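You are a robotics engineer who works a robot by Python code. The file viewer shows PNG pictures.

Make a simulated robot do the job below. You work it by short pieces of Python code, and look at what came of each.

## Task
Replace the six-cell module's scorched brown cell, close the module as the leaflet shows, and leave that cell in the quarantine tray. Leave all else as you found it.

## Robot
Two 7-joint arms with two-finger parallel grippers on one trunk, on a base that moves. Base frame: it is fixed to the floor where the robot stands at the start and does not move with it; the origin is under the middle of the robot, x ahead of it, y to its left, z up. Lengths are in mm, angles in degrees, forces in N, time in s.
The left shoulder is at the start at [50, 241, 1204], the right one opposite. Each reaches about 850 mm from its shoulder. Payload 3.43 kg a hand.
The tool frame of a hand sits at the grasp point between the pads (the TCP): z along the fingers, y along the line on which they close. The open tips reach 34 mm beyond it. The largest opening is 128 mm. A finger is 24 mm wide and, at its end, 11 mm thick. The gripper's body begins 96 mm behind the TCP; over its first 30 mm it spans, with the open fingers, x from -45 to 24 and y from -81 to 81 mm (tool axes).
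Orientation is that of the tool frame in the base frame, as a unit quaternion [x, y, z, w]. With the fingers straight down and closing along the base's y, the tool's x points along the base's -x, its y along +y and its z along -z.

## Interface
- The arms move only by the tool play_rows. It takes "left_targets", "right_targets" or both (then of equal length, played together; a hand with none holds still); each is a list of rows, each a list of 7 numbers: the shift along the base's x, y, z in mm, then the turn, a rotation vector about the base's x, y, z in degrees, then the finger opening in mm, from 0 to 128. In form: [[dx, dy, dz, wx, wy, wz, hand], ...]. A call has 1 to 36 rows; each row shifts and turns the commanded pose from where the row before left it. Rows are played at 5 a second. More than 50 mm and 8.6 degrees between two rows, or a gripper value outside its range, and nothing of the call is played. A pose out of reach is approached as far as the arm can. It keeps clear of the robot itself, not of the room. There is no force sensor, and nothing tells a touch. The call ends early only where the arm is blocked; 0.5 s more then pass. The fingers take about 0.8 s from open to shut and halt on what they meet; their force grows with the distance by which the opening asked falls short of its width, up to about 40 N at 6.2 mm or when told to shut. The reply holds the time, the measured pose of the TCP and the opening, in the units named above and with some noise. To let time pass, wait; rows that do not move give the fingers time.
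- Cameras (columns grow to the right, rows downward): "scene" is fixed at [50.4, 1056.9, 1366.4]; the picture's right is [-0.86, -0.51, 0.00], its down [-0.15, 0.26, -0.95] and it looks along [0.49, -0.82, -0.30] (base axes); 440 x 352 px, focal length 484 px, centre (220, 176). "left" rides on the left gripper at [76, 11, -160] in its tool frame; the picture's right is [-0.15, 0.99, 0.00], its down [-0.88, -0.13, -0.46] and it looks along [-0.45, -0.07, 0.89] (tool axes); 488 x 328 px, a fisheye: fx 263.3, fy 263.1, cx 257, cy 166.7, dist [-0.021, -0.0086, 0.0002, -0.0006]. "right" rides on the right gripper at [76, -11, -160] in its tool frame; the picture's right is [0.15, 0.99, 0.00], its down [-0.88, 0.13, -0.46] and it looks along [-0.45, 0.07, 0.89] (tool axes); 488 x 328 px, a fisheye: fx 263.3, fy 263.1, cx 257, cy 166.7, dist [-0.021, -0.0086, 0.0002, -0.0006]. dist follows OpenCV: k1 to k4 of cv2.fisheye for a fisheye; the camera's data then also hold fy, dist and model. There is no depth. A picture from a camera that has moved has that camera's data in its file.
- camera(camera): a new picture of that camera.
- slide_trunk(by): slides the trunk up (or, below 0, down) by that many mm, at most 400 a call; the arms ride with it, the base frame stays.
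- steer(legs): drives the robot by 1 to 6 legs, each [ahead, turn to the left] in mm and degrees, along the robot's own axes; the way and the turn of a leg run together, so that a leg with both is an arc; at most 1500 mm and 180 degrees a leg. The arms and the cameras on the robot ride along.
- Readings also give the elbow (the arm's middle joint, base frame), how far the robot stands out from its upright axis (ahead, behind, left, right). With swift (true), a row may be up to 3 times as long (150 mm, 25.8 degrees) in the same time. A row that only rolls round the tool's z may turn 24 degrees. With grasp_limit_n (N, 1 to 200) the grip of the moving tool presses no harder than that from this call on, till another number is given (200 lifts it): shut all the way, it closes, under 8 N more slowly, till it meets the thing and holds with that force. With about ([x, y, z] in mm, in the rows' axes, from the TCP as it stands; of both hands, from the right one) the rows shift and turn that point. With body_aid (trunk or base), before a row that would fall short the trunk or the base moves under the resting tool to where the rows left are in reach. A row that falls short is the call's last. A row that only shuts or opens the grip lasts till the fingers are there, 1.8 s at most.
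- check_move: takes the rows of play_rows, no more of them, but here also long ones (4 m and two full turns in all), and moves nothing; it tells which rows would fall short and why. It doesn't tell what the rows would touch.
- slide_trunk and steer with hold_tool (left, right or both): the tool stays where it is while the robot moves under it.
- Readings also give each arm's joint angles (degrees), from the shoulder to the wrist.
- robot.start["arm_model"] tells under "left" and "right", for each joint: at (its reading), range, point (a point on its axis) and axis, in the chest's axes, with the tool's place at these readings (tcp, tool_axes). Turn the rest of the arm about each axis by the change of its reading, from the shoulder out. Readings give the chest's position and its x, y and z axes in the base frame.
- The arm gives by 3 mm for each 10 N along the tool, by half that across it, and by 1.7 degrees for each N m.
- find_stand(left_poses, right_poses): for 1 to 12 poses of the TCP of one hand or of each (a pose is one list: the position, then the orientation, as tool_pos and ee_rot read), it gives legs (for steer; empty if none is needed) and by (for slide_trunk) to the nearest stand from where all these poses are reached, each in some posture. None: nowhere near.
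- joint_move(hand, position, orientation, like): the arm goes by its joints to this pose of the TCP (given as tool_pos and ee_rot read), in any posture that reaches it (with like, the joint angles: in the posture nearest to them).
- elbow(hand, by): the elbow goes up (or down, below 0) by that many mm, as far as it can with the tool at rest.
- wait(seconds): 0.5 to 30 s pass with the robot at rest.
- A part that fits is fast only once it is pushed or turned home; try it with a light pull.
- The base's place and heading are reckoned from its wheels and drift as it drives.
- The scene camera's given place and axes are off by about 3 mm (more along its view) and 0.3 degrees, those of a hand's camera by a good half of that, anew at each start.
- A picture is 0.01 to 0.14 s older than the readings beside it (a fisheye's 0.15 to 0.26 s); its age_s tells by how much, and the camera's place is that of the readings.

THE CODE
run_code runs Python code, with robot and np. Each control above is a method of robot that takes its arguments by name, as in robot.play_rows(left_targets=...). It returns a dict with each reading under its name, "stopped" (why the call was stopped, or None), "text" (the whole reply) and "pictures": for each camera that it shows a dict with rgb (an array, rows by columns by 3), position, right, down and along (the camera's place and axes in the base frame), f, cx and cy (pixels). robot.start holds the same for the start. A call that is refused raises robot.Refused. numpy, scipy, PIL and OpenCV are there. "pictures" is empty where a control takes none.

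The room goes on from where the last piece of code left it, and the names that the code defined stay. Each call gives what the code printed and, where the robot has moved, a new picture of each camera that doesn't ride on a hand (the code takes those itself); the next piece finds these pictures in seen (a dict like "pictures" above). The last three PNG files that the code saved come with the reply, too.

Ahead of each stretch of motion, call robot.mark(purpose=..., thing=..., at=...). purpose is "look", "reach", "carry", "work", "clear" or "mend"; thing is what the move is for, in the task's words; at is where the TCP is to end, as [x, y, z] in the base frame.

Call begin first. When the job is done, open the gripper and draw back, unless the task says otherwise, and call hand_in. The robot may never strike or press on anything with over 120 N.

Request:
begin()

```text
The code runs in /workdir/runs/start0.
clock: 0.0
left_tool_pos: [315.8, 308.1, 1153.9]
left_ee_rot: [0.0, 1.0, -0.001, 0.0]
left_width: 128.0
left_joint angles: [-1.8, 126.1, 24.5, 121.9, -48.5, 87.1, -140.5]
left_elbow: [73.9, 487.1, 1392.7]
right_tool_pos: [373.5, 4.6, 1172.3]
right_ee_rot: [0.0, 1.0, 0.0, 0.0]
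right_width: 128.0
right_joint angles: [106.1, 9.3, -70.4, 91.5, -72.3, 110.9, -91.8]
right_elbow: [343.1, -272.5, 1293.2]
trunk travel left (down, up): [-375.0, 26.0]
robot x, y, heading: [1.2, -1.1, -0.2]
stands out: [420.0, 280.0, 562.0, 334.0]
chest position: [-0.0, 0.3, 1203.6]
chest axes: [[1.0, 0.0, 0.0], [0.0, 1.0, 0.0], [0.0, 0.0, 1.0]]
at 0 s; pictures: scene
```

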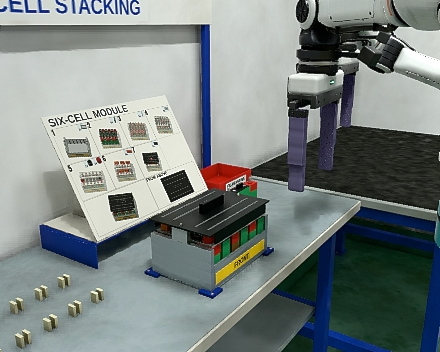

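```python
from PIL import Image
import cv2, json
print(robot.start.keys())
print(robot.start['arm_model'])
def save(p,name,s=2):
    im=Image.fromarray(p['rgb']); im=im.resize((im.width*s,im.height*s),Image.LANCZOS); im.save(name)
P={}
for c in ['scene','left','right']:
    r=robot.camera(camera=c); P[c]=r['pictures'][c]
    print({k:v for k,v in P[c].items() if k!='rgb'})
    save(P[c],c+'.png',3)
```

```text
dict_keys(['stopped', 'text', 'clock', 'left_tool_pos', 'left_ee_rot', 'left_width', 'left_joint angles', 'left_elbow', 'right_tool_pos', 'right_ee_rot', 'right_width', 'right_joint angles', 'right_elbow', 'trunk travel left (down, up)', 'robot x, y, heading', 'stands out', 'chest position', 'chest axes', 'pictures', 'arm_model'])
{'left': {'at': [-1.75, 126.05, 24.52, 121.95, -48.5, 87.12, -140.52], 'range': [[-66.0, 170.0], [-23.0, 147.0], [-147.0, 147.0], [2.0, 144.0], [-164.0, 164.0], [-115.0, 115.0], [-172.0, 172.0]], 'point': [[50.0, 176.7, 0.0], [50.0, 241.1, 0.0], [51.7, 316.3, 54.7], [74.0, 486.9, 188.5], [158.0, 437.1, 196.9], [315.3, 307.5, 186.7], [315.3, 307.5, 131.7]], 'axis': [[0.0, -1.0, 0.0], [0.9995, 0.0, -0.0305], [-0.018, -0.8085, -0.5883], [0.3923, 0.5355, -0.7479], [-0.7709, 0.635, 0.0503], [0.6358, 0.7718, 0.0001], [0.0, -0.0001, 1.0]], 'slides': [False, False, False, False, False, False, False], 'tcp': [315.3, 307.5, -49.3], 'tool_axes': [[-1.0, 0.0, 0.0], [0.0, 1.0, 0.0001], [0.0, 0.0001, -1.0]]}, 'right': {'at': [106.14, 9.3, -70.39, 91.47, -72.33, 110.94, -91.77], 'range': [[-66.0, 170.0], [-23.0, 147.0], [-147.0, 147.0], [2.0, 144.0], [-164.0, 164.0], [-115.0, 115.0], [-172.0, 172.0]], 'point': [[50.0, -176.8, 0.0], [50.0, -241.2, 0.0], [138.2, -256.2, 25.5], [344.9, -272.7, 92.3], [366.7, -185.8, 132.3], [372.5, 4.6, 205.2], [372.5, 4.6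, 150.2]], 'axis': [[0.0, -1.0, 0.0], [0.2779, 0.0, -0.9606], [0.948, -0.1617, 0.2742], [-0.3139, -0.3312, 0.8898], [0.0287, 0.9335, 0.3575], [-0.9995, 0.0307, 0.0], [0.0, 0.0001, -1.0]], 'slides': [False, False, False, False, False, False, False], 'tcp': [372.5, 4.6, -30.8], 'tool_axes': [[-1.0, -0.0003, 0.0], [-0.0003, 1.0, 0.0001], [0.0, 0.0001, -1.0]]}}
{'position': array([  50.4, 1056.9, 1366.4]), 'right': array([-0.8602, -0.5099,  0.    ]), 'down': array([-0.1545,  0.2606, -0.953 ]), 'along': array([ 0.4859, -0.8198, -0.3029]), 'f': 483.6, 'cx': 220.0, 'cy': 176.0, 'age_s': 0.055}
{'position': array([ 240.1,  319.2, 1315.1]), 'right': array([ 0.1464,  0.9892, -0.0017]), 'down': array([ 0.8811, -0.1295,  0.4547]), 'along': array([ 0.4496, -0.0681, -0.8906]), 'f': 263.3, 'cx': 257.0, 'cy': 166.7, 'fy': 263.1, 'dist': array([-0.021 , -0.0086,  0.0002, -0.0006]), 'model': 'fisheye', 'age_s': 0.158}
{'position': array([ 295.6,   -4.3, 1331.6]), 'right': array([-0.1479,  0.989 , -0.    ]), 'down': array([0.8802, 0.1316, 0.4559]), 'along': array([ 0.4509,  0.0675, -0.89  ]), 'f': 263.3, 'cx': 257.0, 'cy': 166.7, 'fy': 263.1, 'dist': array([-0.021 , -0.0086,  0.0002, -0.0006]), 'model': 'fisheye', 'age_s': 0.239}
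at 0 s; pictures: scene.png, left.png, right.png
```

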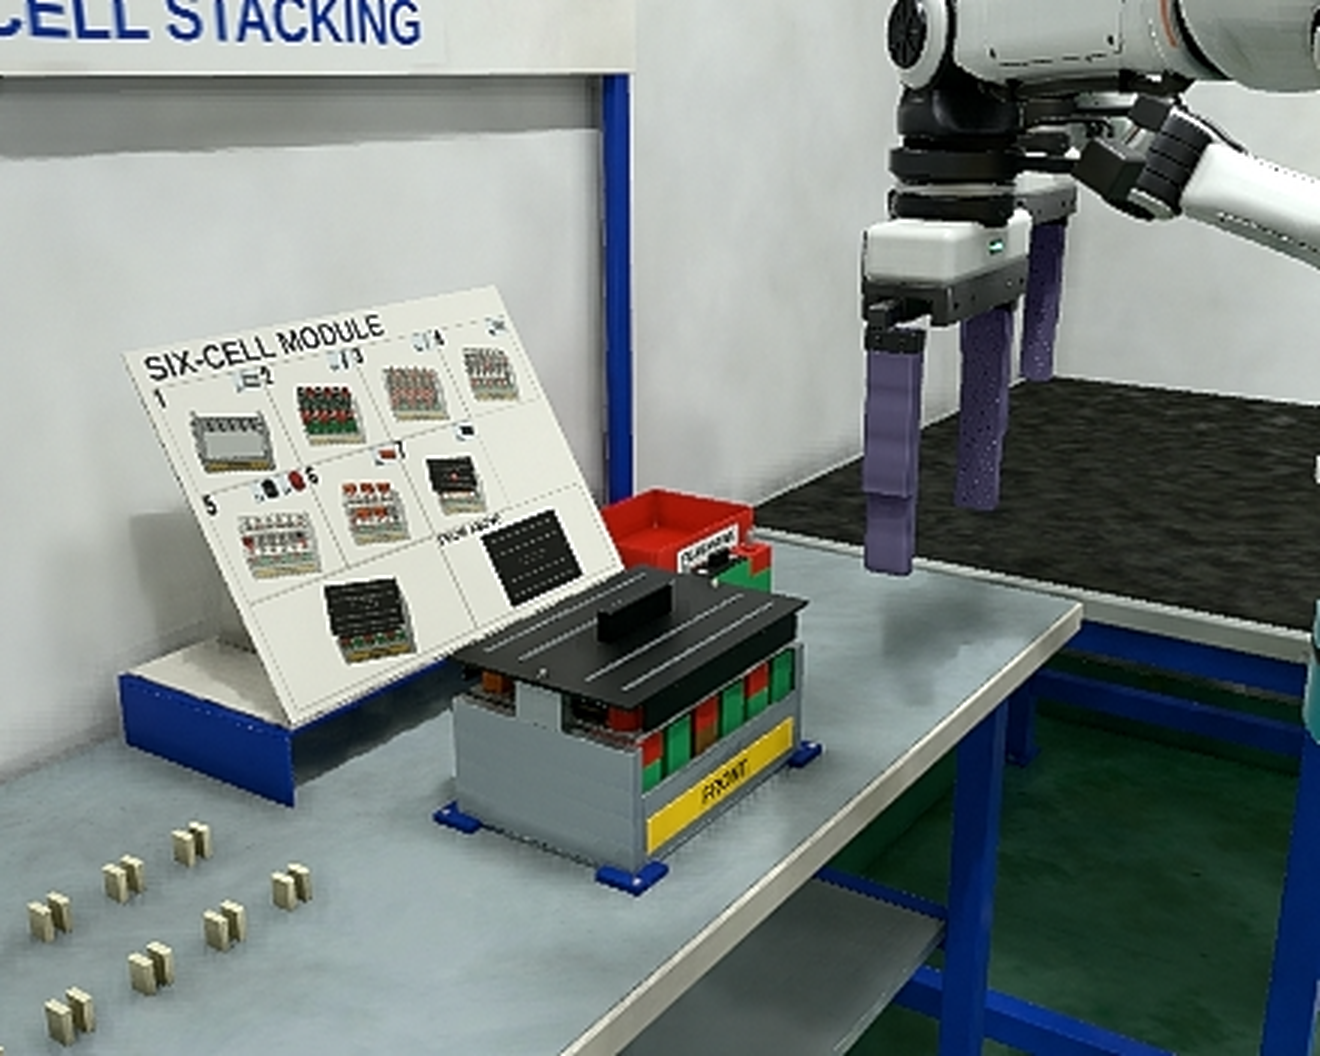

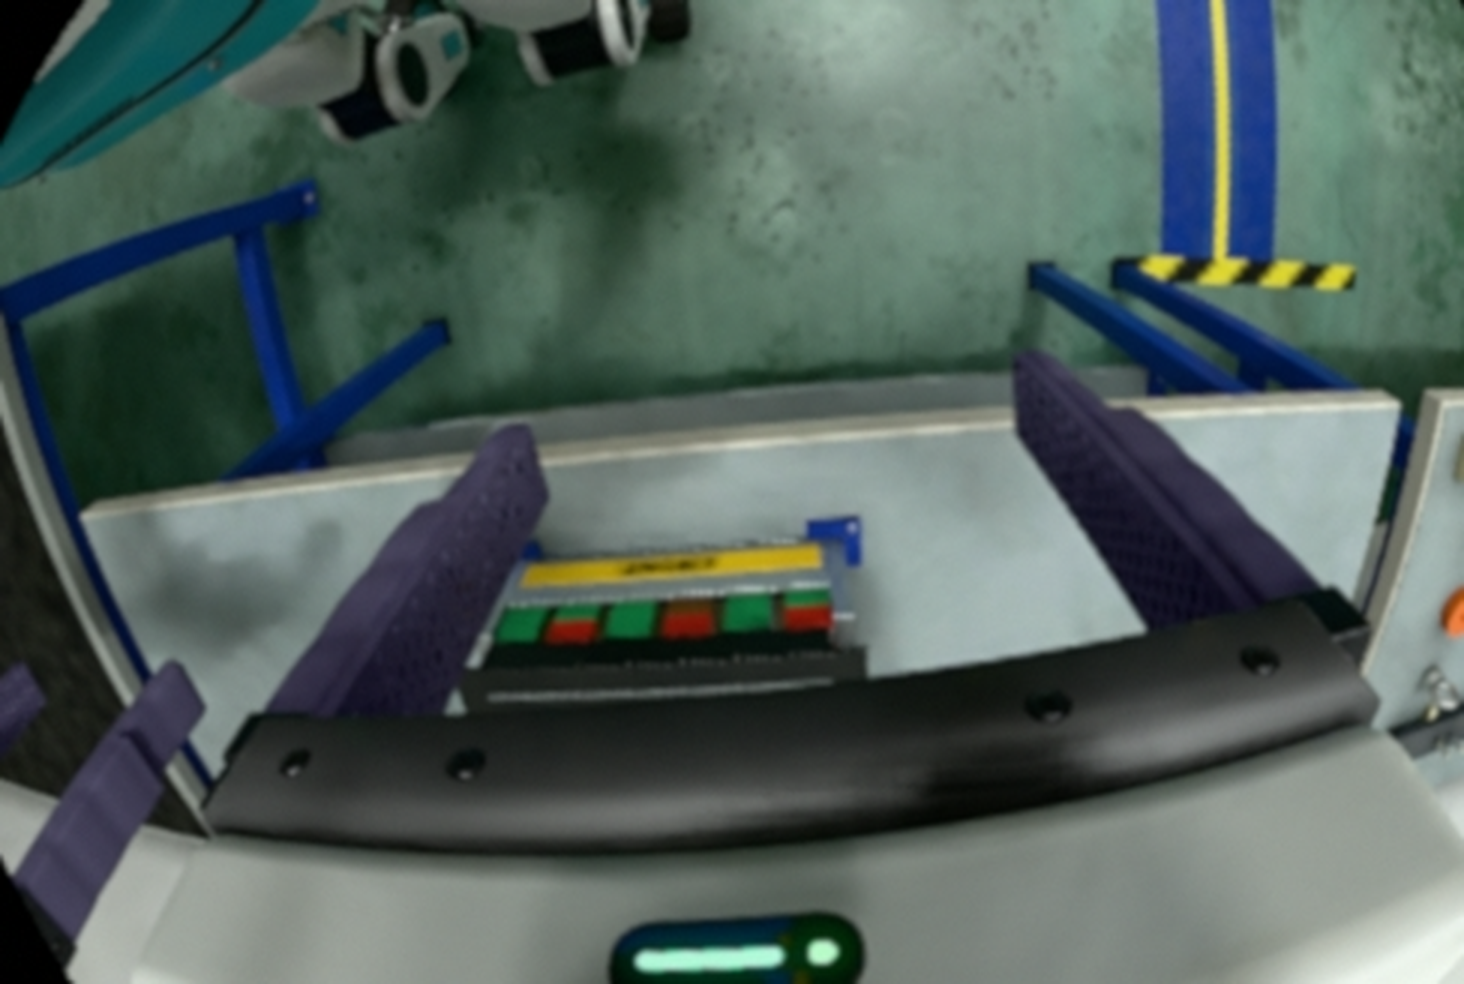

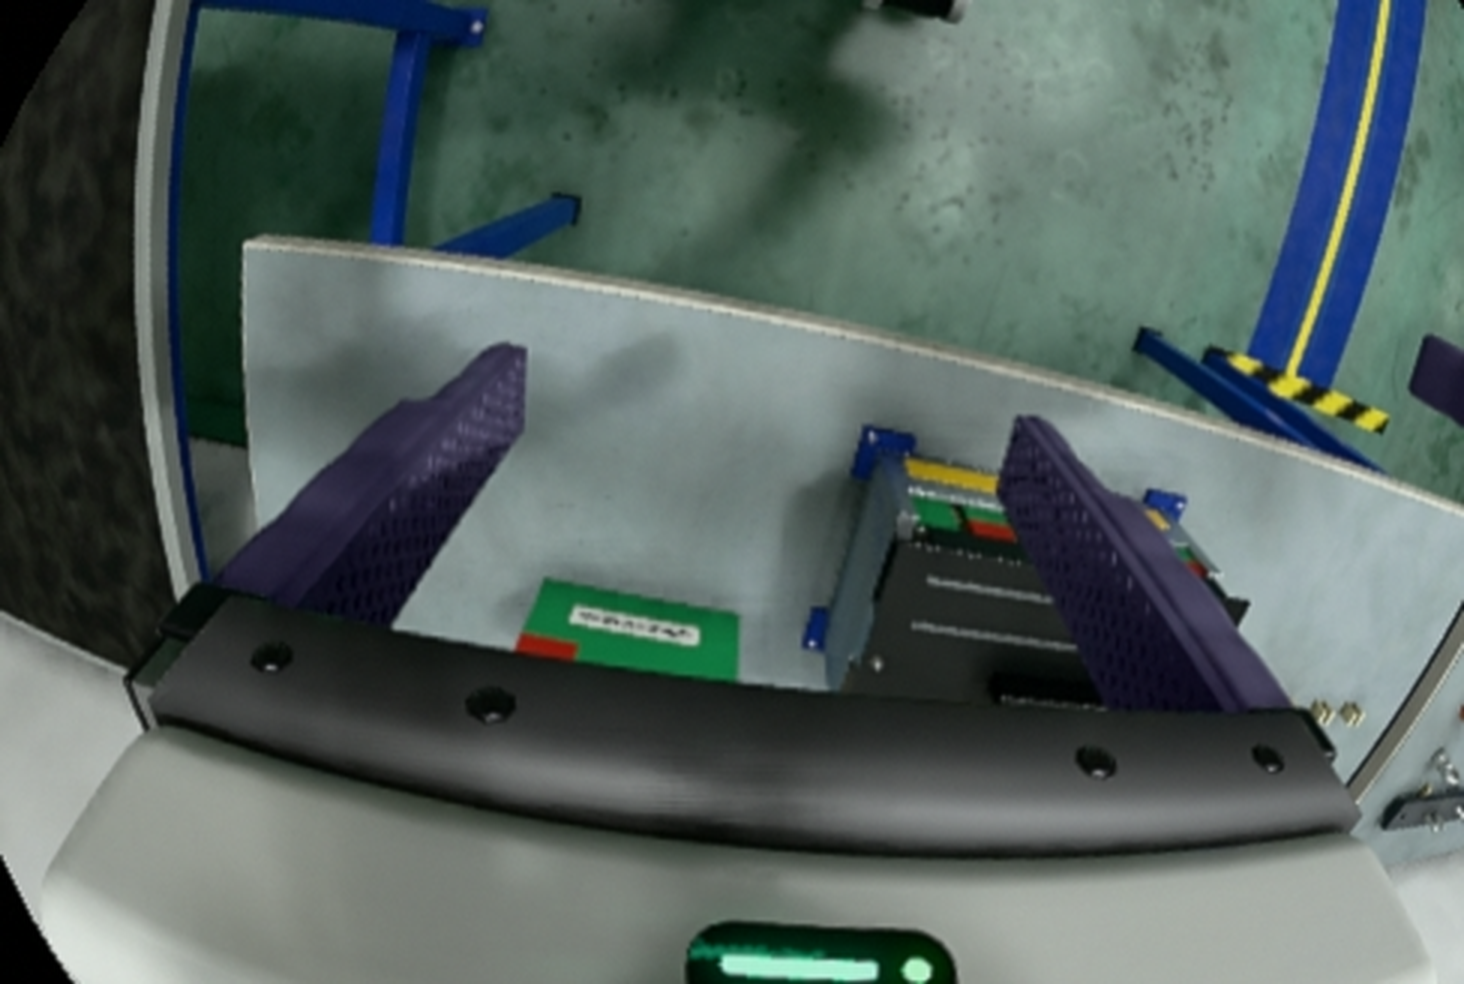

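```python
from scipy.spatial.transform import Rotation as Rot
def ray(p,u,v):
    if p.get('model')=='fisheye':
        K=np.array([[p['f'],0,p['cx']],[0,p['fy'],p['cy']],[0,0,1]])
        xd=(u-p['cx'])/p['f']; yd=(v-p['cy'])/p['fy']; rd=np.hypot(xd,yd); th=rd
        k=p['dist']
        for _ in range(20):
            f=th*(1+k[0]*th**2+k[1]*th**4+k[2]*th**6+k[3]*th**8)-rd
            df=1+3*k[0]*th**2+5*k[1]*th**4+7*k[2]*th**6+9*k[3]*th**8
            th-=f/df
        s=np.sin(th)/max(rd,1e-9)
        d=xd*s*p['right']+yd*s*p['down']+np.cos(th)*p['along']
    else:
        d=(u-p['cx'])/p['f']*p['right']+(v-p['cy'])/p['f']*p['down']+p['along']
    return d/np.linalg.norm(d)
def proj(p,X):
    X=np.asarray(X,float); d=X-p['position']
    x=d@p['right']; y=d@p['down']; z=d@p['along']
    if p.get('model')=='fisheye':
        r=np.hypot(x,y); th=np.arctan2(r,z); k=p['dist']
        td=th*(1+k[0]*th**2+k[1]*th**4+k[2]*th**6+k[3]*th**8)
        s=td/np.maximum(r,1e-9)
        return np.stack([p['cx']+p['f']*x*s,p['cy']+p['fy']*y*s],-1)
    return np.stack([p['cx']+p['f']*x/z,p['cy']+p['f']*y/z],-1)
def onz(p,u,v,z):
    d=ray(p,u,v); return p['position']+d*(z-p['position'][2])/d[2]
def tri(obs):
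    A=np.zeros((3,3)); b=np.zeros(3)
    for p,u,v in obs:
        d=ray(p,u,v); M=np.eye(3)-np.outer(d,d); A+=M; b+=M@p['position']
    X=np.linalg.solve(A,b)
    return X.round(1),[np.round(proj(p,X)-[u,v],1) for p,u,v in obs]
def avgcam(c,n=6):
    ps=[robot.camera(camera=c)['pictures'][c] for _ in range(n)]
    p=dict(ps[-1]); p['rgb']=np.mean([q['rgb'].astype(float) for q in ps],0).round().astype(np.uint8)
    for k in ['position','right','down','along']:
        p[k]=np.mean([q[k] for q in ps],0)
    for k in ['right','down','along']: p[k]=p[k]/np.linalg.norm(p[k])
    return p
from PIL import ImageDraw
def crop(p,box,s,name,grid=10,gamma=1.0):
    a=p['rgb']
    if gamma!=1: a=(255*(a/255.)**gamma).astype(np.uint8)
    im=Image.fromarray(a).crop(box); im=im.resize((im.width*s,im.height*s),Image.BICUBIC)
    d=ImageDraw.Draw(im)
    if grid:
        for x in range((box[0]//grid+1)*grid,box[2],grid):
            X=(x-box[0]+.5)*s; d.line([X,0,X,8],fill='yellow'); d.text((X+2,8),str(x),fill='yellow')
        for y in range((box[1]//grid+1)*grid,box[3],grid):
            Y=(y-box[1]+.5)*s; d.line([0,Y,8,Y],fill='yellow'); d.text((10,Y-5),str(y),fill='yellow')
    im.save(name); return im
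S0=avgcam('scene',10)
crop(S0,(35,90,215,250),7,'a.png')
crop(S0,(135,155,285,305),8,'b.png')
crop(S0,(0,240,150,352),8,'c.png')
```

```text
at 0 s; pictures: a.png, b.png, c.png
```

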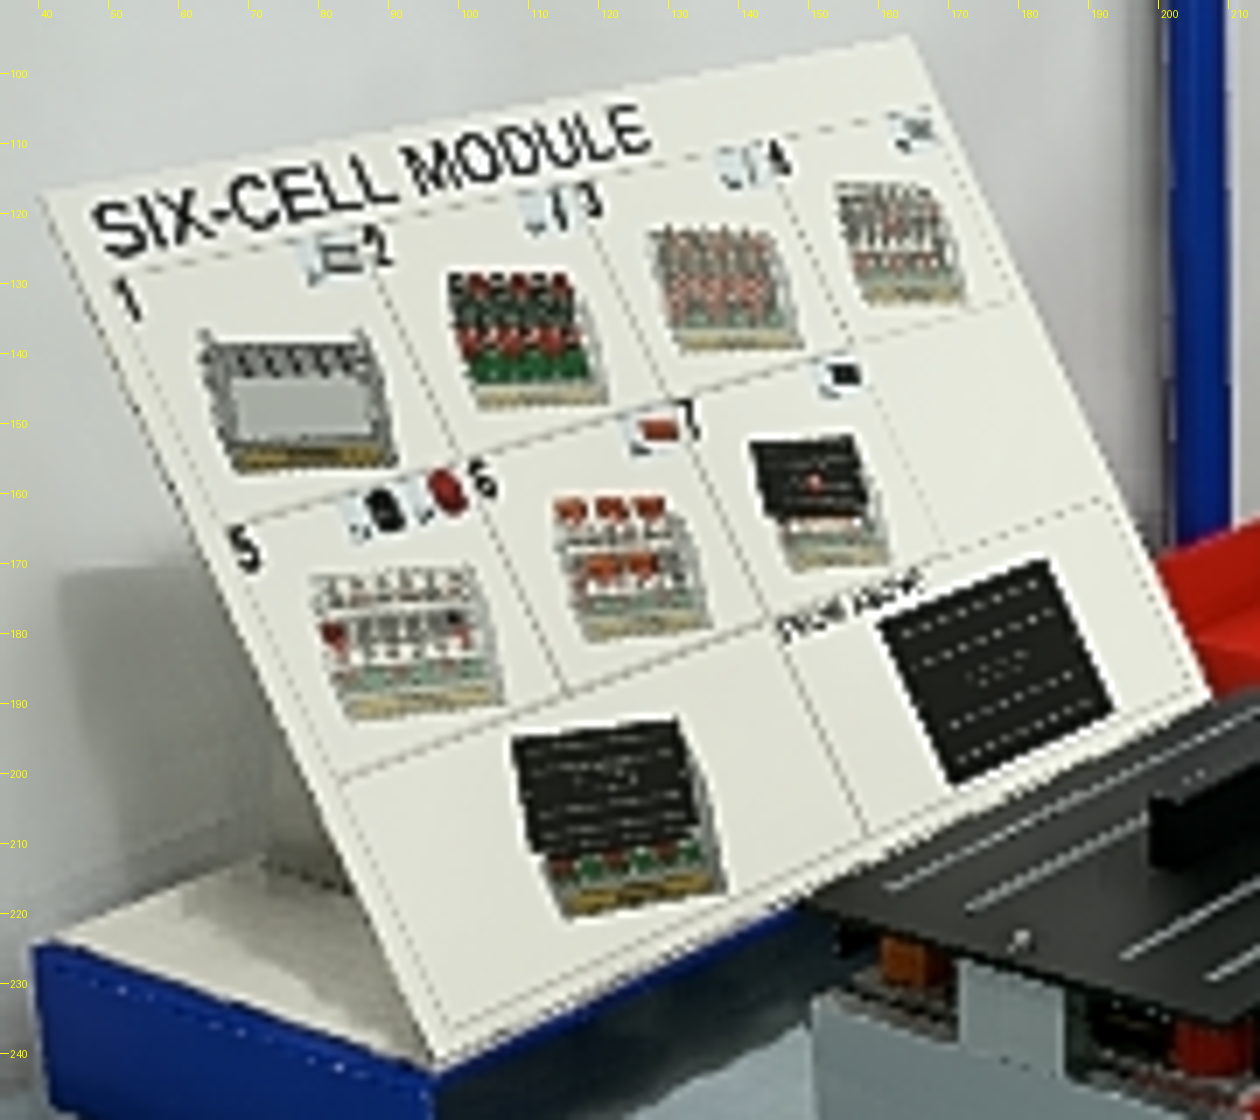

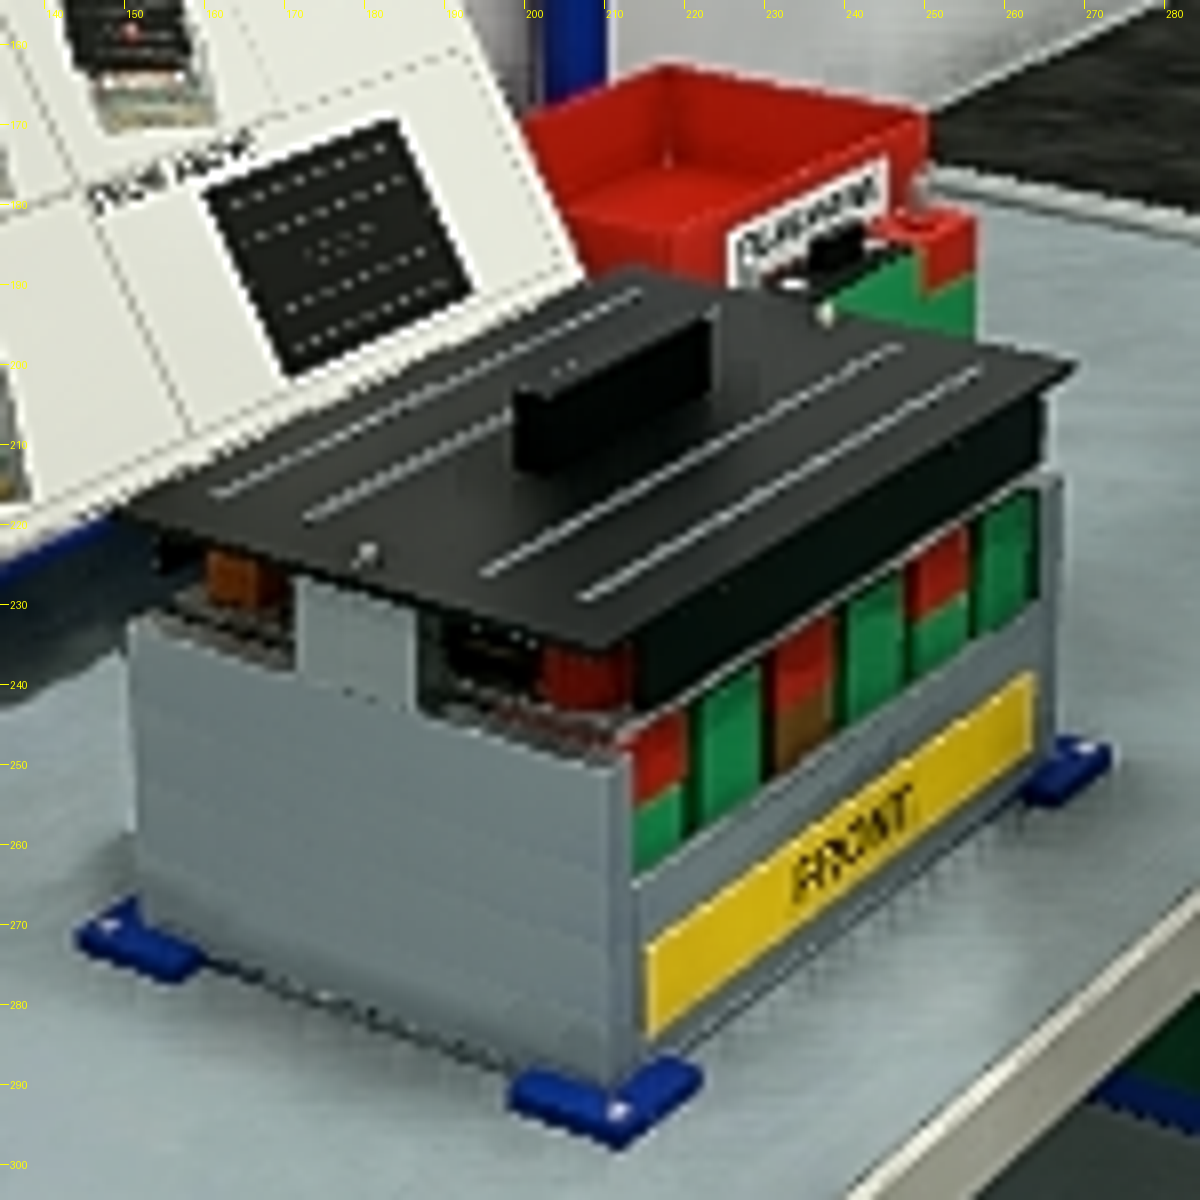

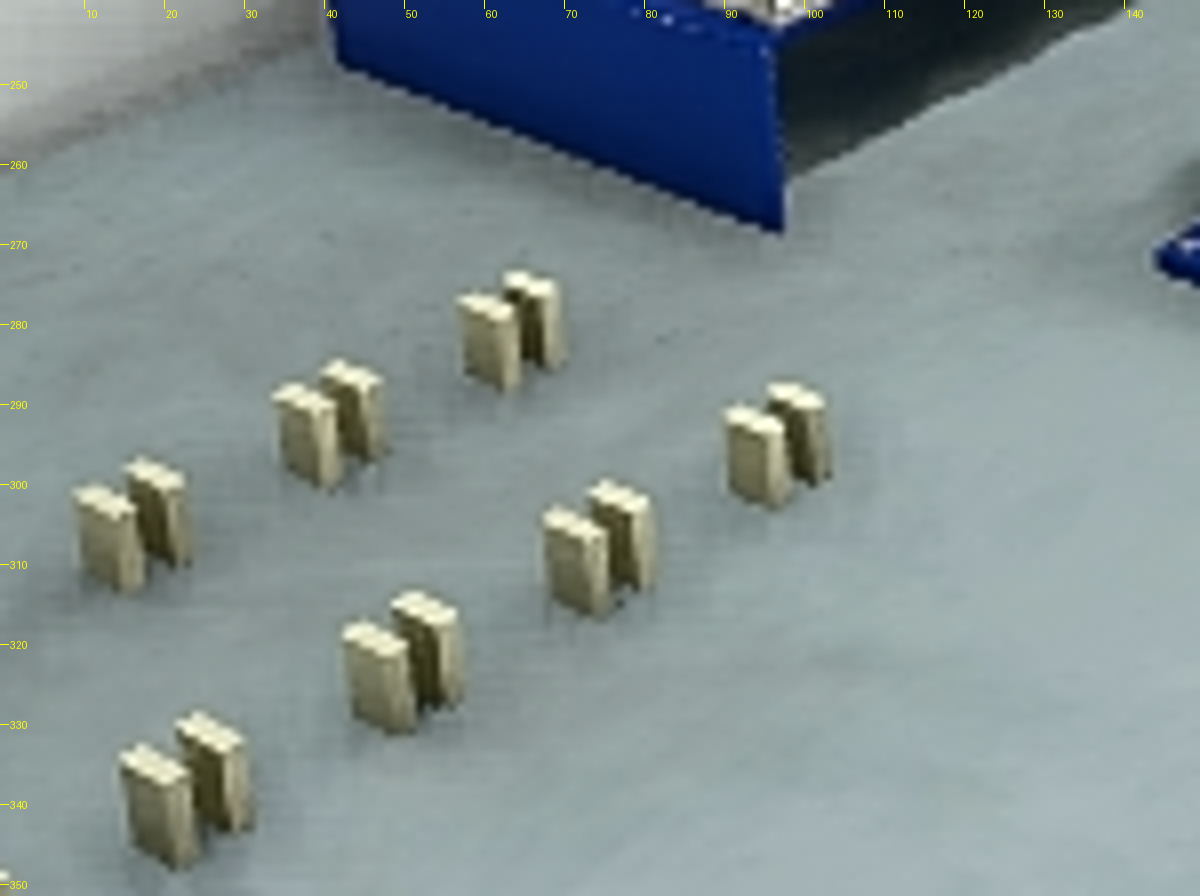

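```python
L0=avgcam('left',8); R0=avgcam('right',8)
crop(L0,(140,150,310,245),8,'a.png')
crop(R0,(255,125,435,245),7,'b.png')
crop(R0,(150,170,300,240),8,'c.png')
```

```text
at 0 s; pictures: a.png, b.png, c.png
```

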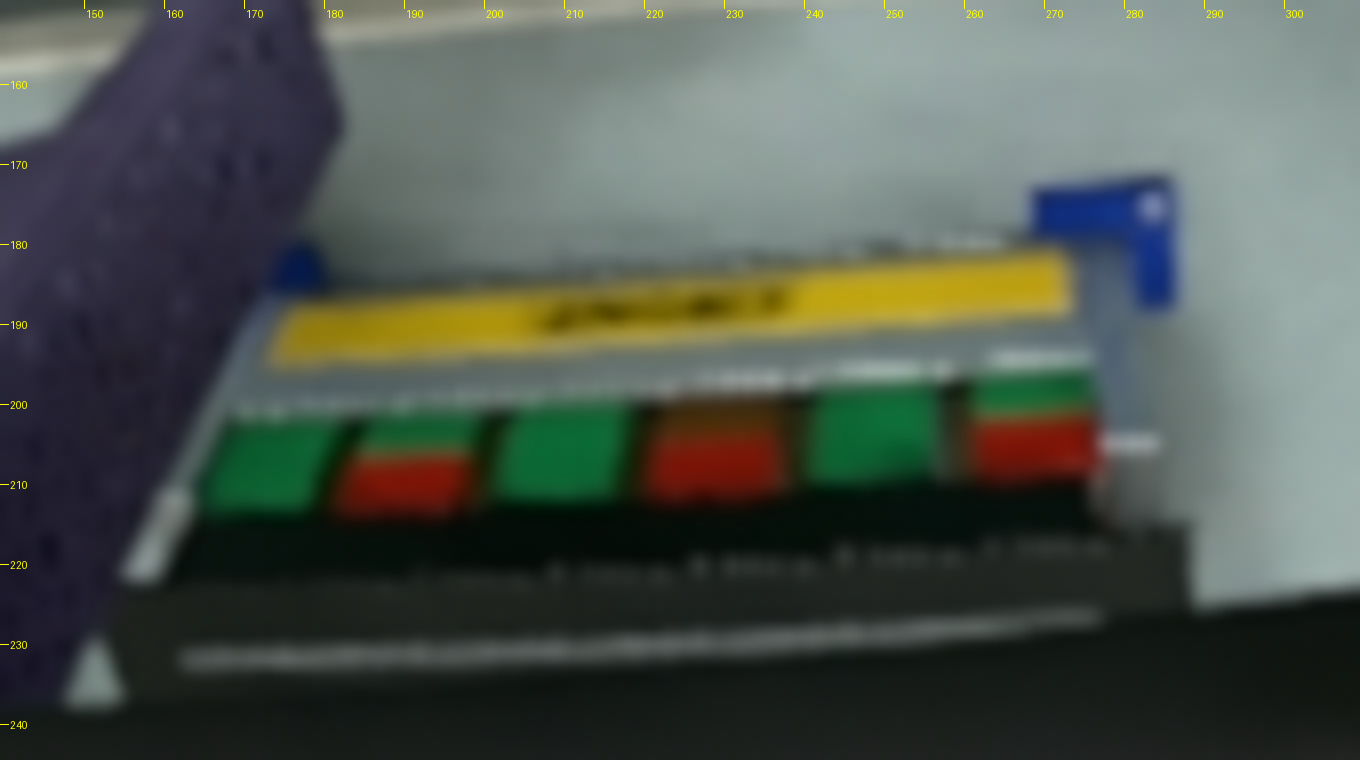

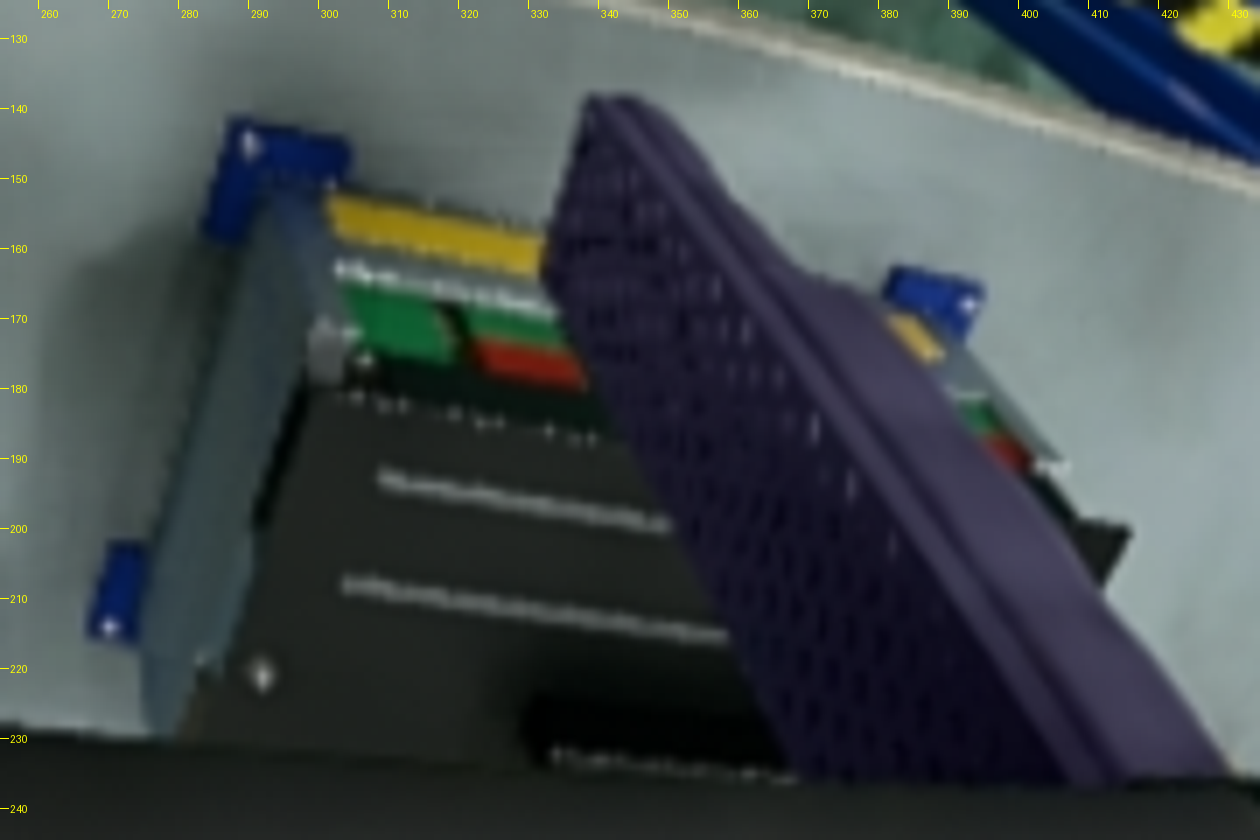

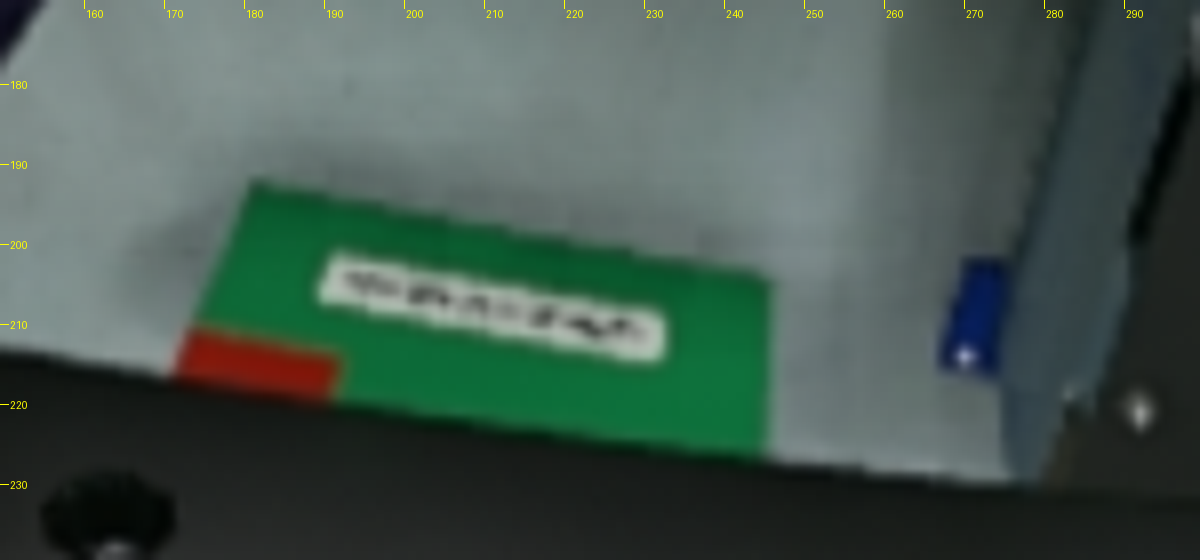

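```python
print('FL screw',tri([(S0,211.8+.5,293.2+.5),(L0,283.6,175.3),(R0,392.8,168)]))
print('FR screw',tri([(S0,270+.5,248+.5),(R0,290.2,145)]))
print('cover FL',tri([(S0,209.5+.5,235+.5),(L0,288.3,215),(R0,416,200)]))
print('cover FR',tri([(S0,269+.5,200.3+.5),(R0,298.5,180.3)]))
print('pin R',tri([(S0,237.7+.5,193.5+.5),(R0,292,221)]))
```

```text
FL screw (array([496.9, 335.6, 853. ]), [array([-0.5, -1.1]), array([ 0.6, -1.6]), array([-0.7,  0.3])])
FR screw (array([482.3,  90.4, 849.7]), [array([0.1, 0. ]), array([0. , 0.1])])
cover FL (array([502.6, 332.1, 976.5]), [array([-0.1, -0.9]), array([ 0.7, -1.6]), array([-0.7,  0.5])])
cover FR (array([490.4,  91.5, 971.6]), [array([-0.6, -0.4]), array([-0. , -1.1])])
pin R (array([569.6,  98. , 976.1]), [array([-0.5, -0.5]), array([-0., -1.])])
at 0 s; pictures: none, as the robot has not moved
```

```python
zt=843
for n,(u,v) in dict(r1=(63,288),r2=(39.5,300.5),r3=(14.5,313),r4=(96,303),r5=(74,316.3),r6=(49,331),r7=(21.5,348),stand_fl=(97.3,268.7),stand_bl=(41.5,247),BLscrew=(148.2,270),edge1=(360,202),edge2=(186,351)).items():
    print(n,onz(S0,u+.5,v+.5,zt).round(0))
print('spare',onz(R0,181,192,zt).round(0),onz(R0,246,204,zt).round(0))
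print('table',[onz(R0,u/3,v/3,zt).round(0) for u,v in [(245,245),(255,500),(700,305),(1400,490)]],[onz(L0,u/3,v/3,zt).round(0) for u,v in [(85,515),(700,445),(1398,402),(1365,600)]])
print('rests R',[onz(R0,u/3,v/3,zt+20).round(0) for u,v in [(1322,712),(1350,714)]])
for n,(u,v) in dict(h1=(199,203.5),h2=(223.3,194.3),h3=(200.7,213.5),pinL=(180.5,223),BL=(149,218.5),BR=(213.5,187.5)).items():
    print(n,[onz(S0,u+.5,v+.5,z).round(0) for z in (974,996)])
for n,(u,v) in dict(t1=(218,162.5),t2=(250.5,168.5),t3=(200,169.5),cellcorner=(256.5,181.5)).items():
    print(n,[onz(S0,u+.5,v+.5,z).round(0) for z in (880,900,920,940)])
```

```text
r1 [777. 464. 843.]
r2 [781. 521. 843.]
r3 [786. 574. 843.]
r4 [678. 470. 843.]
r5 [681. 524. 843.]
r6 [686. 579. 843.]
r7 [688. 635. 843.]
stand_fl [775. 368. 843.]
stand_bl [970. 357. 843.]
BLscrew [674. 315. 843.]
edge1 [ 386. -349.  843.]
edge2 [445. 500. 843.]
spare [ 633. -128.  843.] [641.  22. 843.]
table [array([ 394., -375.,  843.]), array([ 606., -389.,  843.]), array([413., -32., 843.]), array([448., 597., 843.])] [array([ 398., -375.,  843.]), array([432., 243., 843.]), array([464., 806., 843.]), array([664., 819., 843.])]
rests R [array([691., 625., 863.]), array([695., 677., 863.])]
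h1 [array([613., 199., 974.]), array([581., 247., 996.])]
h2 [array([597., 118., 974.]), array([566., 170., 996.])]
h3 [array([577., 247., 974.]), array([548., 293., 996.])]
pinL [array([585., 312., 974.]), array([555., 353., 996.])]
BL [array([655., 326., 974.]), array([621., 367., 996.])]
BR [array([643.,  87., 974.]), array([609., 142., 996.])]
t1 [array([ 915., -391.,  880.]), array([ 879., -331.,  900.]), array([ 844., -272.,  920.]), array([ 808., -212.,  940.])]
t2 [array([ 779., -384.,  880.]), array([ 749., -324.,  900.]), array([ 719., -265.,  920.]), array([ 689., -206.,  940.])]
t3 [array([ 924., -284.,  880.]), array([ 888., -229.,  900.]), array([ 852., -174.,  920.]), array([ 816., -119.,  940.])]
cellcorner [array([ 697., -265.,  880.]), array([ 670., -211.,  900.]), array([ 644., -157.,  920.]), array([ 617., -102.,  940.])]
at 0 s; pictures: none, as the robot has not moved
```

```python
print('leg R',tri([(L0,440/3,332/3),(R0,570/3,210/3)]),onz(L0,440/3,332/3,0).round())
print('leg L',tri([(L0,1040/3,275/3),(R0,1145/3,340/3)]),onz(L0,1040/3,275/3,0).round())
print('conv foot',tri([(L0,310/3,200/3),(R0,477/3,27/3)]))
for z in (200,250,300,350): print('shelf',z,onz(L0,340/3,440/3,z).round(),onz(L0,900/3,377/3,z).round(),onz(S0,945/3,930/3,z).round(),onz(S0,800/3,1045/3,z).round())
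for u,v in [(350,140),(420,120),(560,80),(630,65),(685,35)]: print('base',[onz(L0,u/3,v/3,z).round() for z in (50,150)])
for u,v in [(5,188),(230,90),(330,10)]: print('body',[onz(L0,u/3,v/3,z).round() for z in (700,900,1100)])
def quat(yaw,pitch=0):
    # fingers down, tool x toward -x, turned by yaw about z; pitch>0 tips the fingers ahead
    return (Rot.from_euler('z',yaw,degrees=True)*Rot.from_euler('y',-pitch,degrees=True)*Rot.from_quat([0,1,0,0])).as_quat()
rp=[[790,-160,960]+list(quat(0)),[637,-53,970]+list(quat(0)),[577,225,970]+list(quat(0)),[577,225,1080]+list(quat(0))]
lp=[[640,120,990]+list(quat(0)),[577,205,1010]+list(quat(-90)),[560,560,880]+list(quat(0))]
print(robot.find_stand(left_poses=lp,right_poses=rp)['text'])
print(robot.find_stand(right_poses=rp)['text'])
```

```text
leg R (array([ 472. , -318.1,   17.9]), [array([-0.1, -0.2]), array([0. , 0.2])]) [ 476. -327.    0.]
leg L (array([535.5, 747.4,  -7.1]), [array([-0.2, -0.5]), array([0. , 0.5])]) [537. 746.   0.]
conv foot (array([ 161. , -515.6,   29.4]), [array([-0.3, -0.6]), array([0.1, 0.7])])
shelf 200 [ 581. -479.  200.] [627. 455. 200.] [ 614. -687.  200.] [ 682. -352.  200.]
shelf 250 [ 566. -443.  250.] [609. 449. 250.] [ 590. -612.  250.] [ 655. -292.  250.]
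shelf 300 [ 551. -407.  300.] [592. 443. 300.] [ 566. -538.  300.] [ 628. -231.  300.]
shelf 350 [ 536. -371.  350.] [575. 436. 350.] [ 542. -463.  350.] [ 601. -171.  350.]
base [array([  86., -391.,   50.]), array([  98., -335.,  150.])]
base [array([  94., -250.,   50.]), array([ 105., -205.,  150.])]
base [array([94.,  2., 50.]), array([105.,  27., 150.])]
base [array([ 95., 117.,  50.]), array([107., 133., 150.])]
base [array([ 64., 209.,  50.]), array([ 77., 218., 150.])]
body [array([  15., -553.,  700.]), array([  88., -270.,  900.]), array([ 161.,   14., 1100.])]
body [array([  72., -147.,  700.]), array([127.,   5., 900.]), array([ 181.,  156., 1100.])]
body [array([ 42., -25., 700.]), array([106.,  87., 900.]), array([ 171.,  199., 1100.])]
legs: [[150.0, 0.0], [0.0, 15.0]]
by: 0.0
legs: [[0.0, 18.4], [237.2, 0.0], [0.0, -3.4]]
by: 0.0
at 0 s; pictures: scene
```

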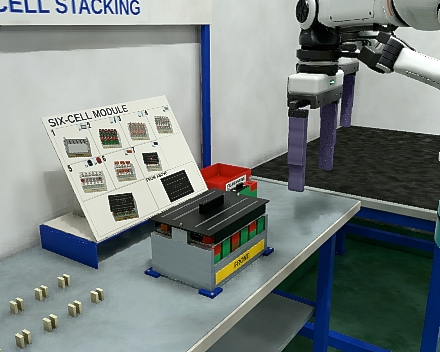

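```python
robot.mark(purpose='reach',thing='six-cell module',at=[577,205,1150])
r=robot.steer(legs=[[165,14]])
print(r['text'])
L1=avgcam('left',6); R1=avgcam('right',6)
save(L1,'left.png',3); save(R1,'right.png',3)
```

```text
clock: 1.9
left_tool_pos: [395.2, 395.0, 1154.0]
left_ee_rot: [-0.123, 0.992, 0.001, 0.001]
left_width: 128.0
left_joint angles: [-1.8, 126.1, 24.5, 121.9, -48.5, 87.1, -140.5]
left_elbow: [121.3, 510.1, 1390.6]
right_tool_pos: [524.8, 116.0, 1172.7]
right_ee_rot: [-0.124, 0.992, 0.0, 0.001]
right_width: 128.0
right_joint angles: [106.1, 9.3, -70.4, 91.5, -72.3, 110.9, -91.7]
right_elbow: [567.2, -158.1, 1297.0]
trunk travel left (down, up): [-375.0, 26.0]
robot x, y, heading: [169.7, 22.1, 14.1]
stands out: [420.0, 280.0, 562.0, 334.0]
chest position: [165.4, 20.3, 1204.6]
chest axes: [[0.9694, 0.2454, 0.0003], [-0.2454, 0.9694, 0.0], [-0.0002, -0.0001, 1.0]]
at 2 s; pictures: scene, left.png, right.png
```

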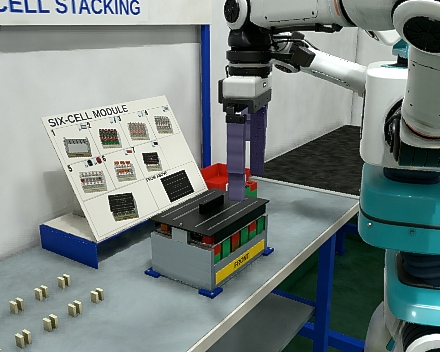

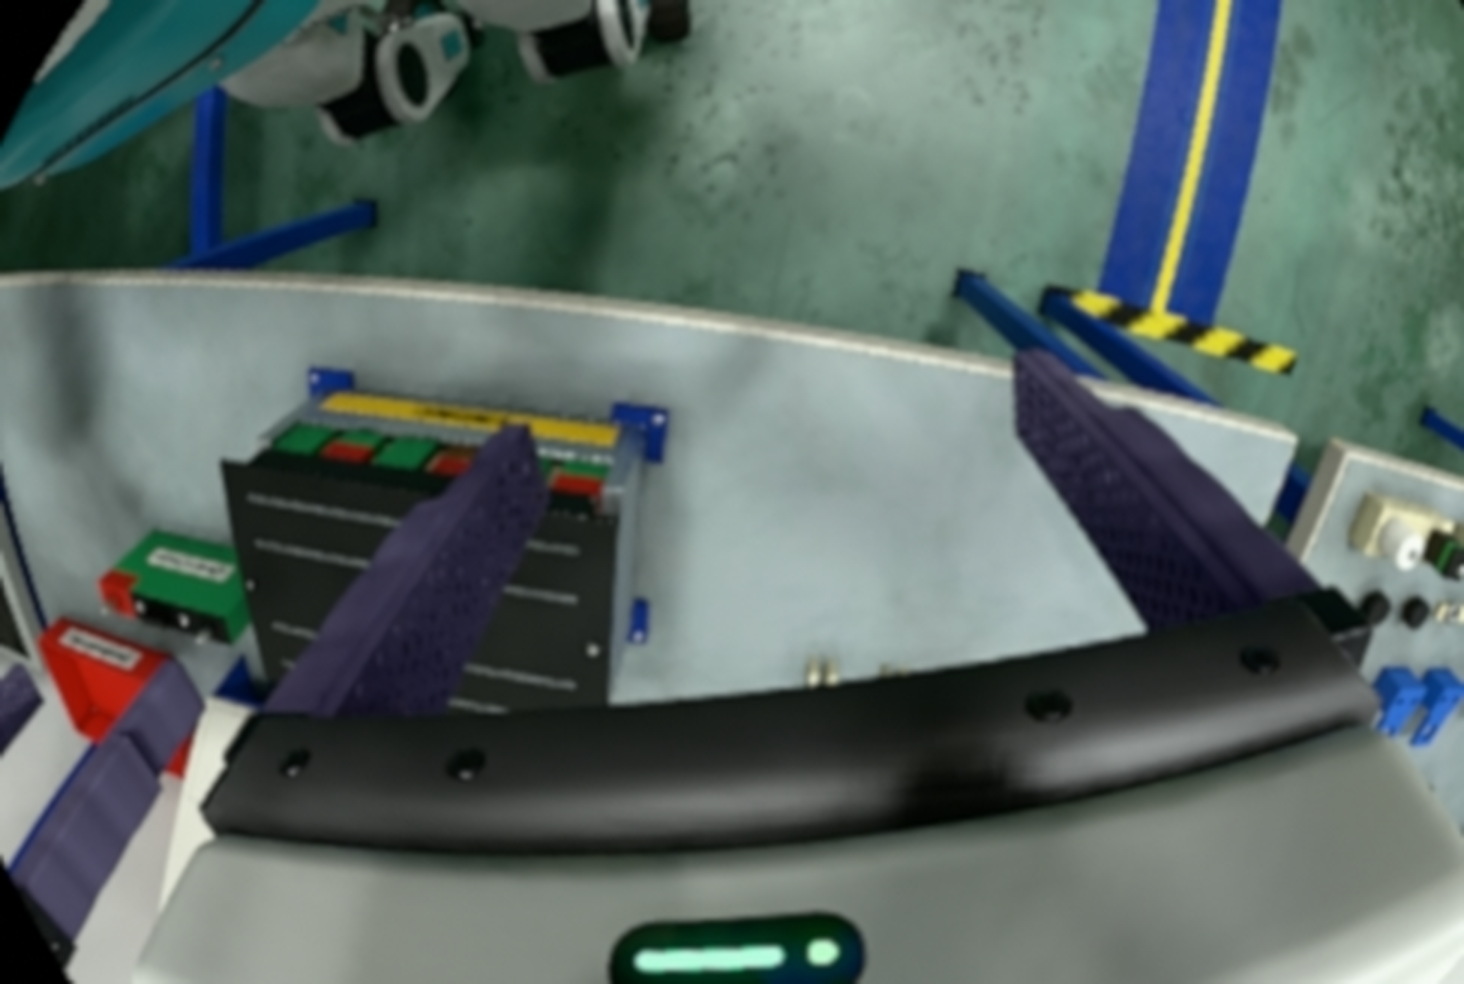

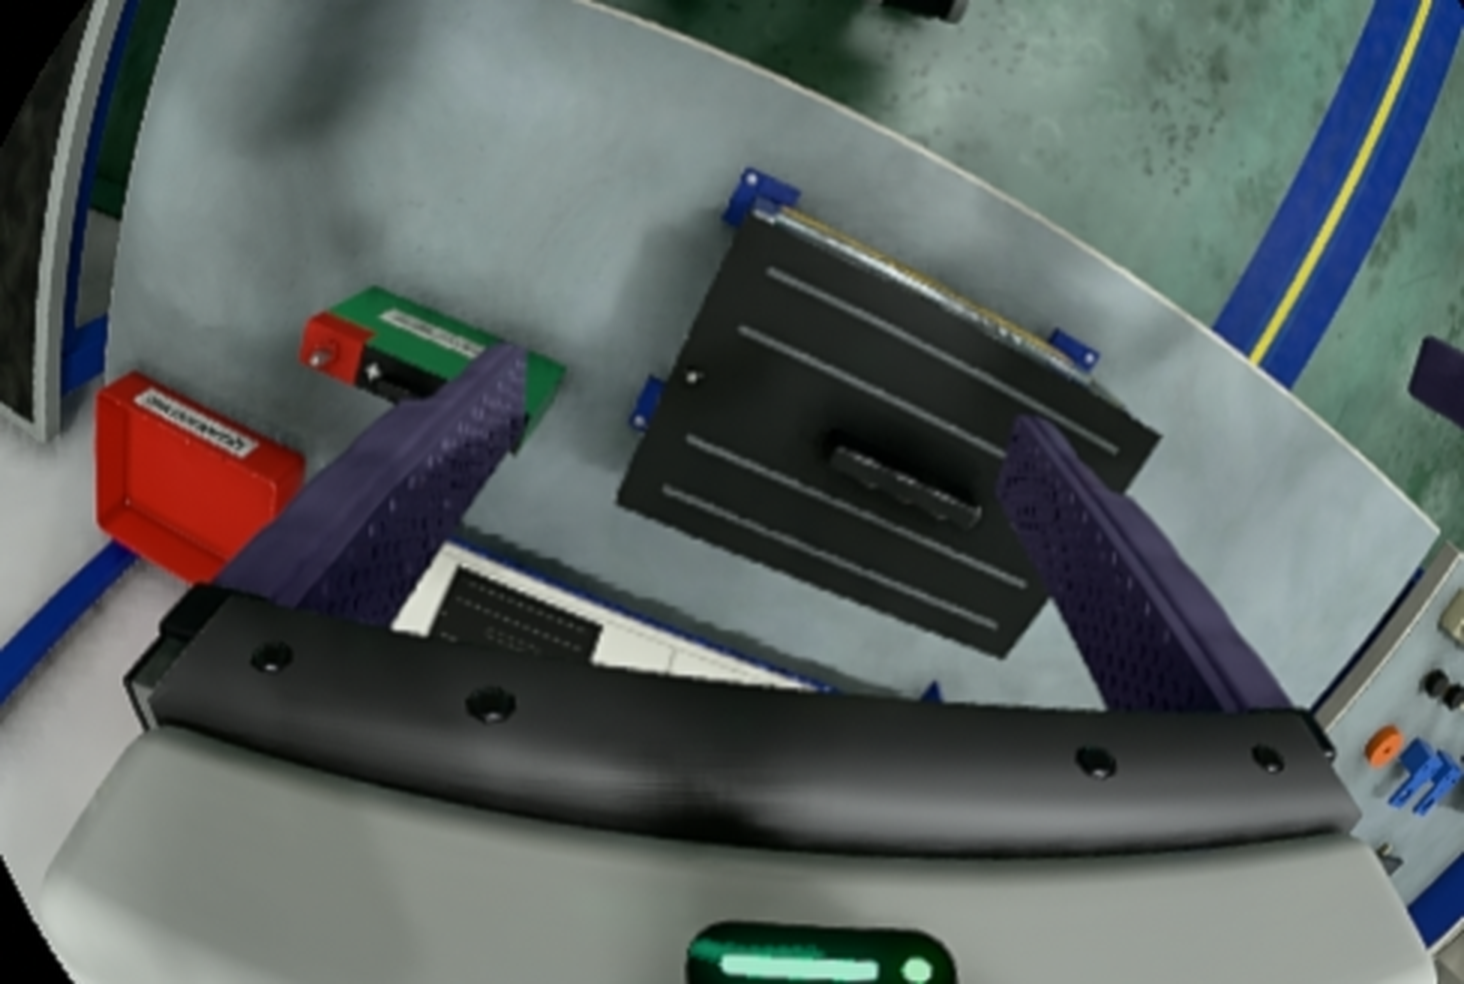

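```python
crop(R1,(195,45,400,230),6,'a.png',gamma=0.7)
crop(R1,(20,85,200,205),7,'b.png',gamma=0.8)
crop(L1,(5,110,235,250),6,'c.png',gamma=0.8)
```

```text
at 2 s; pictures: a.png, b.png, c.png
```

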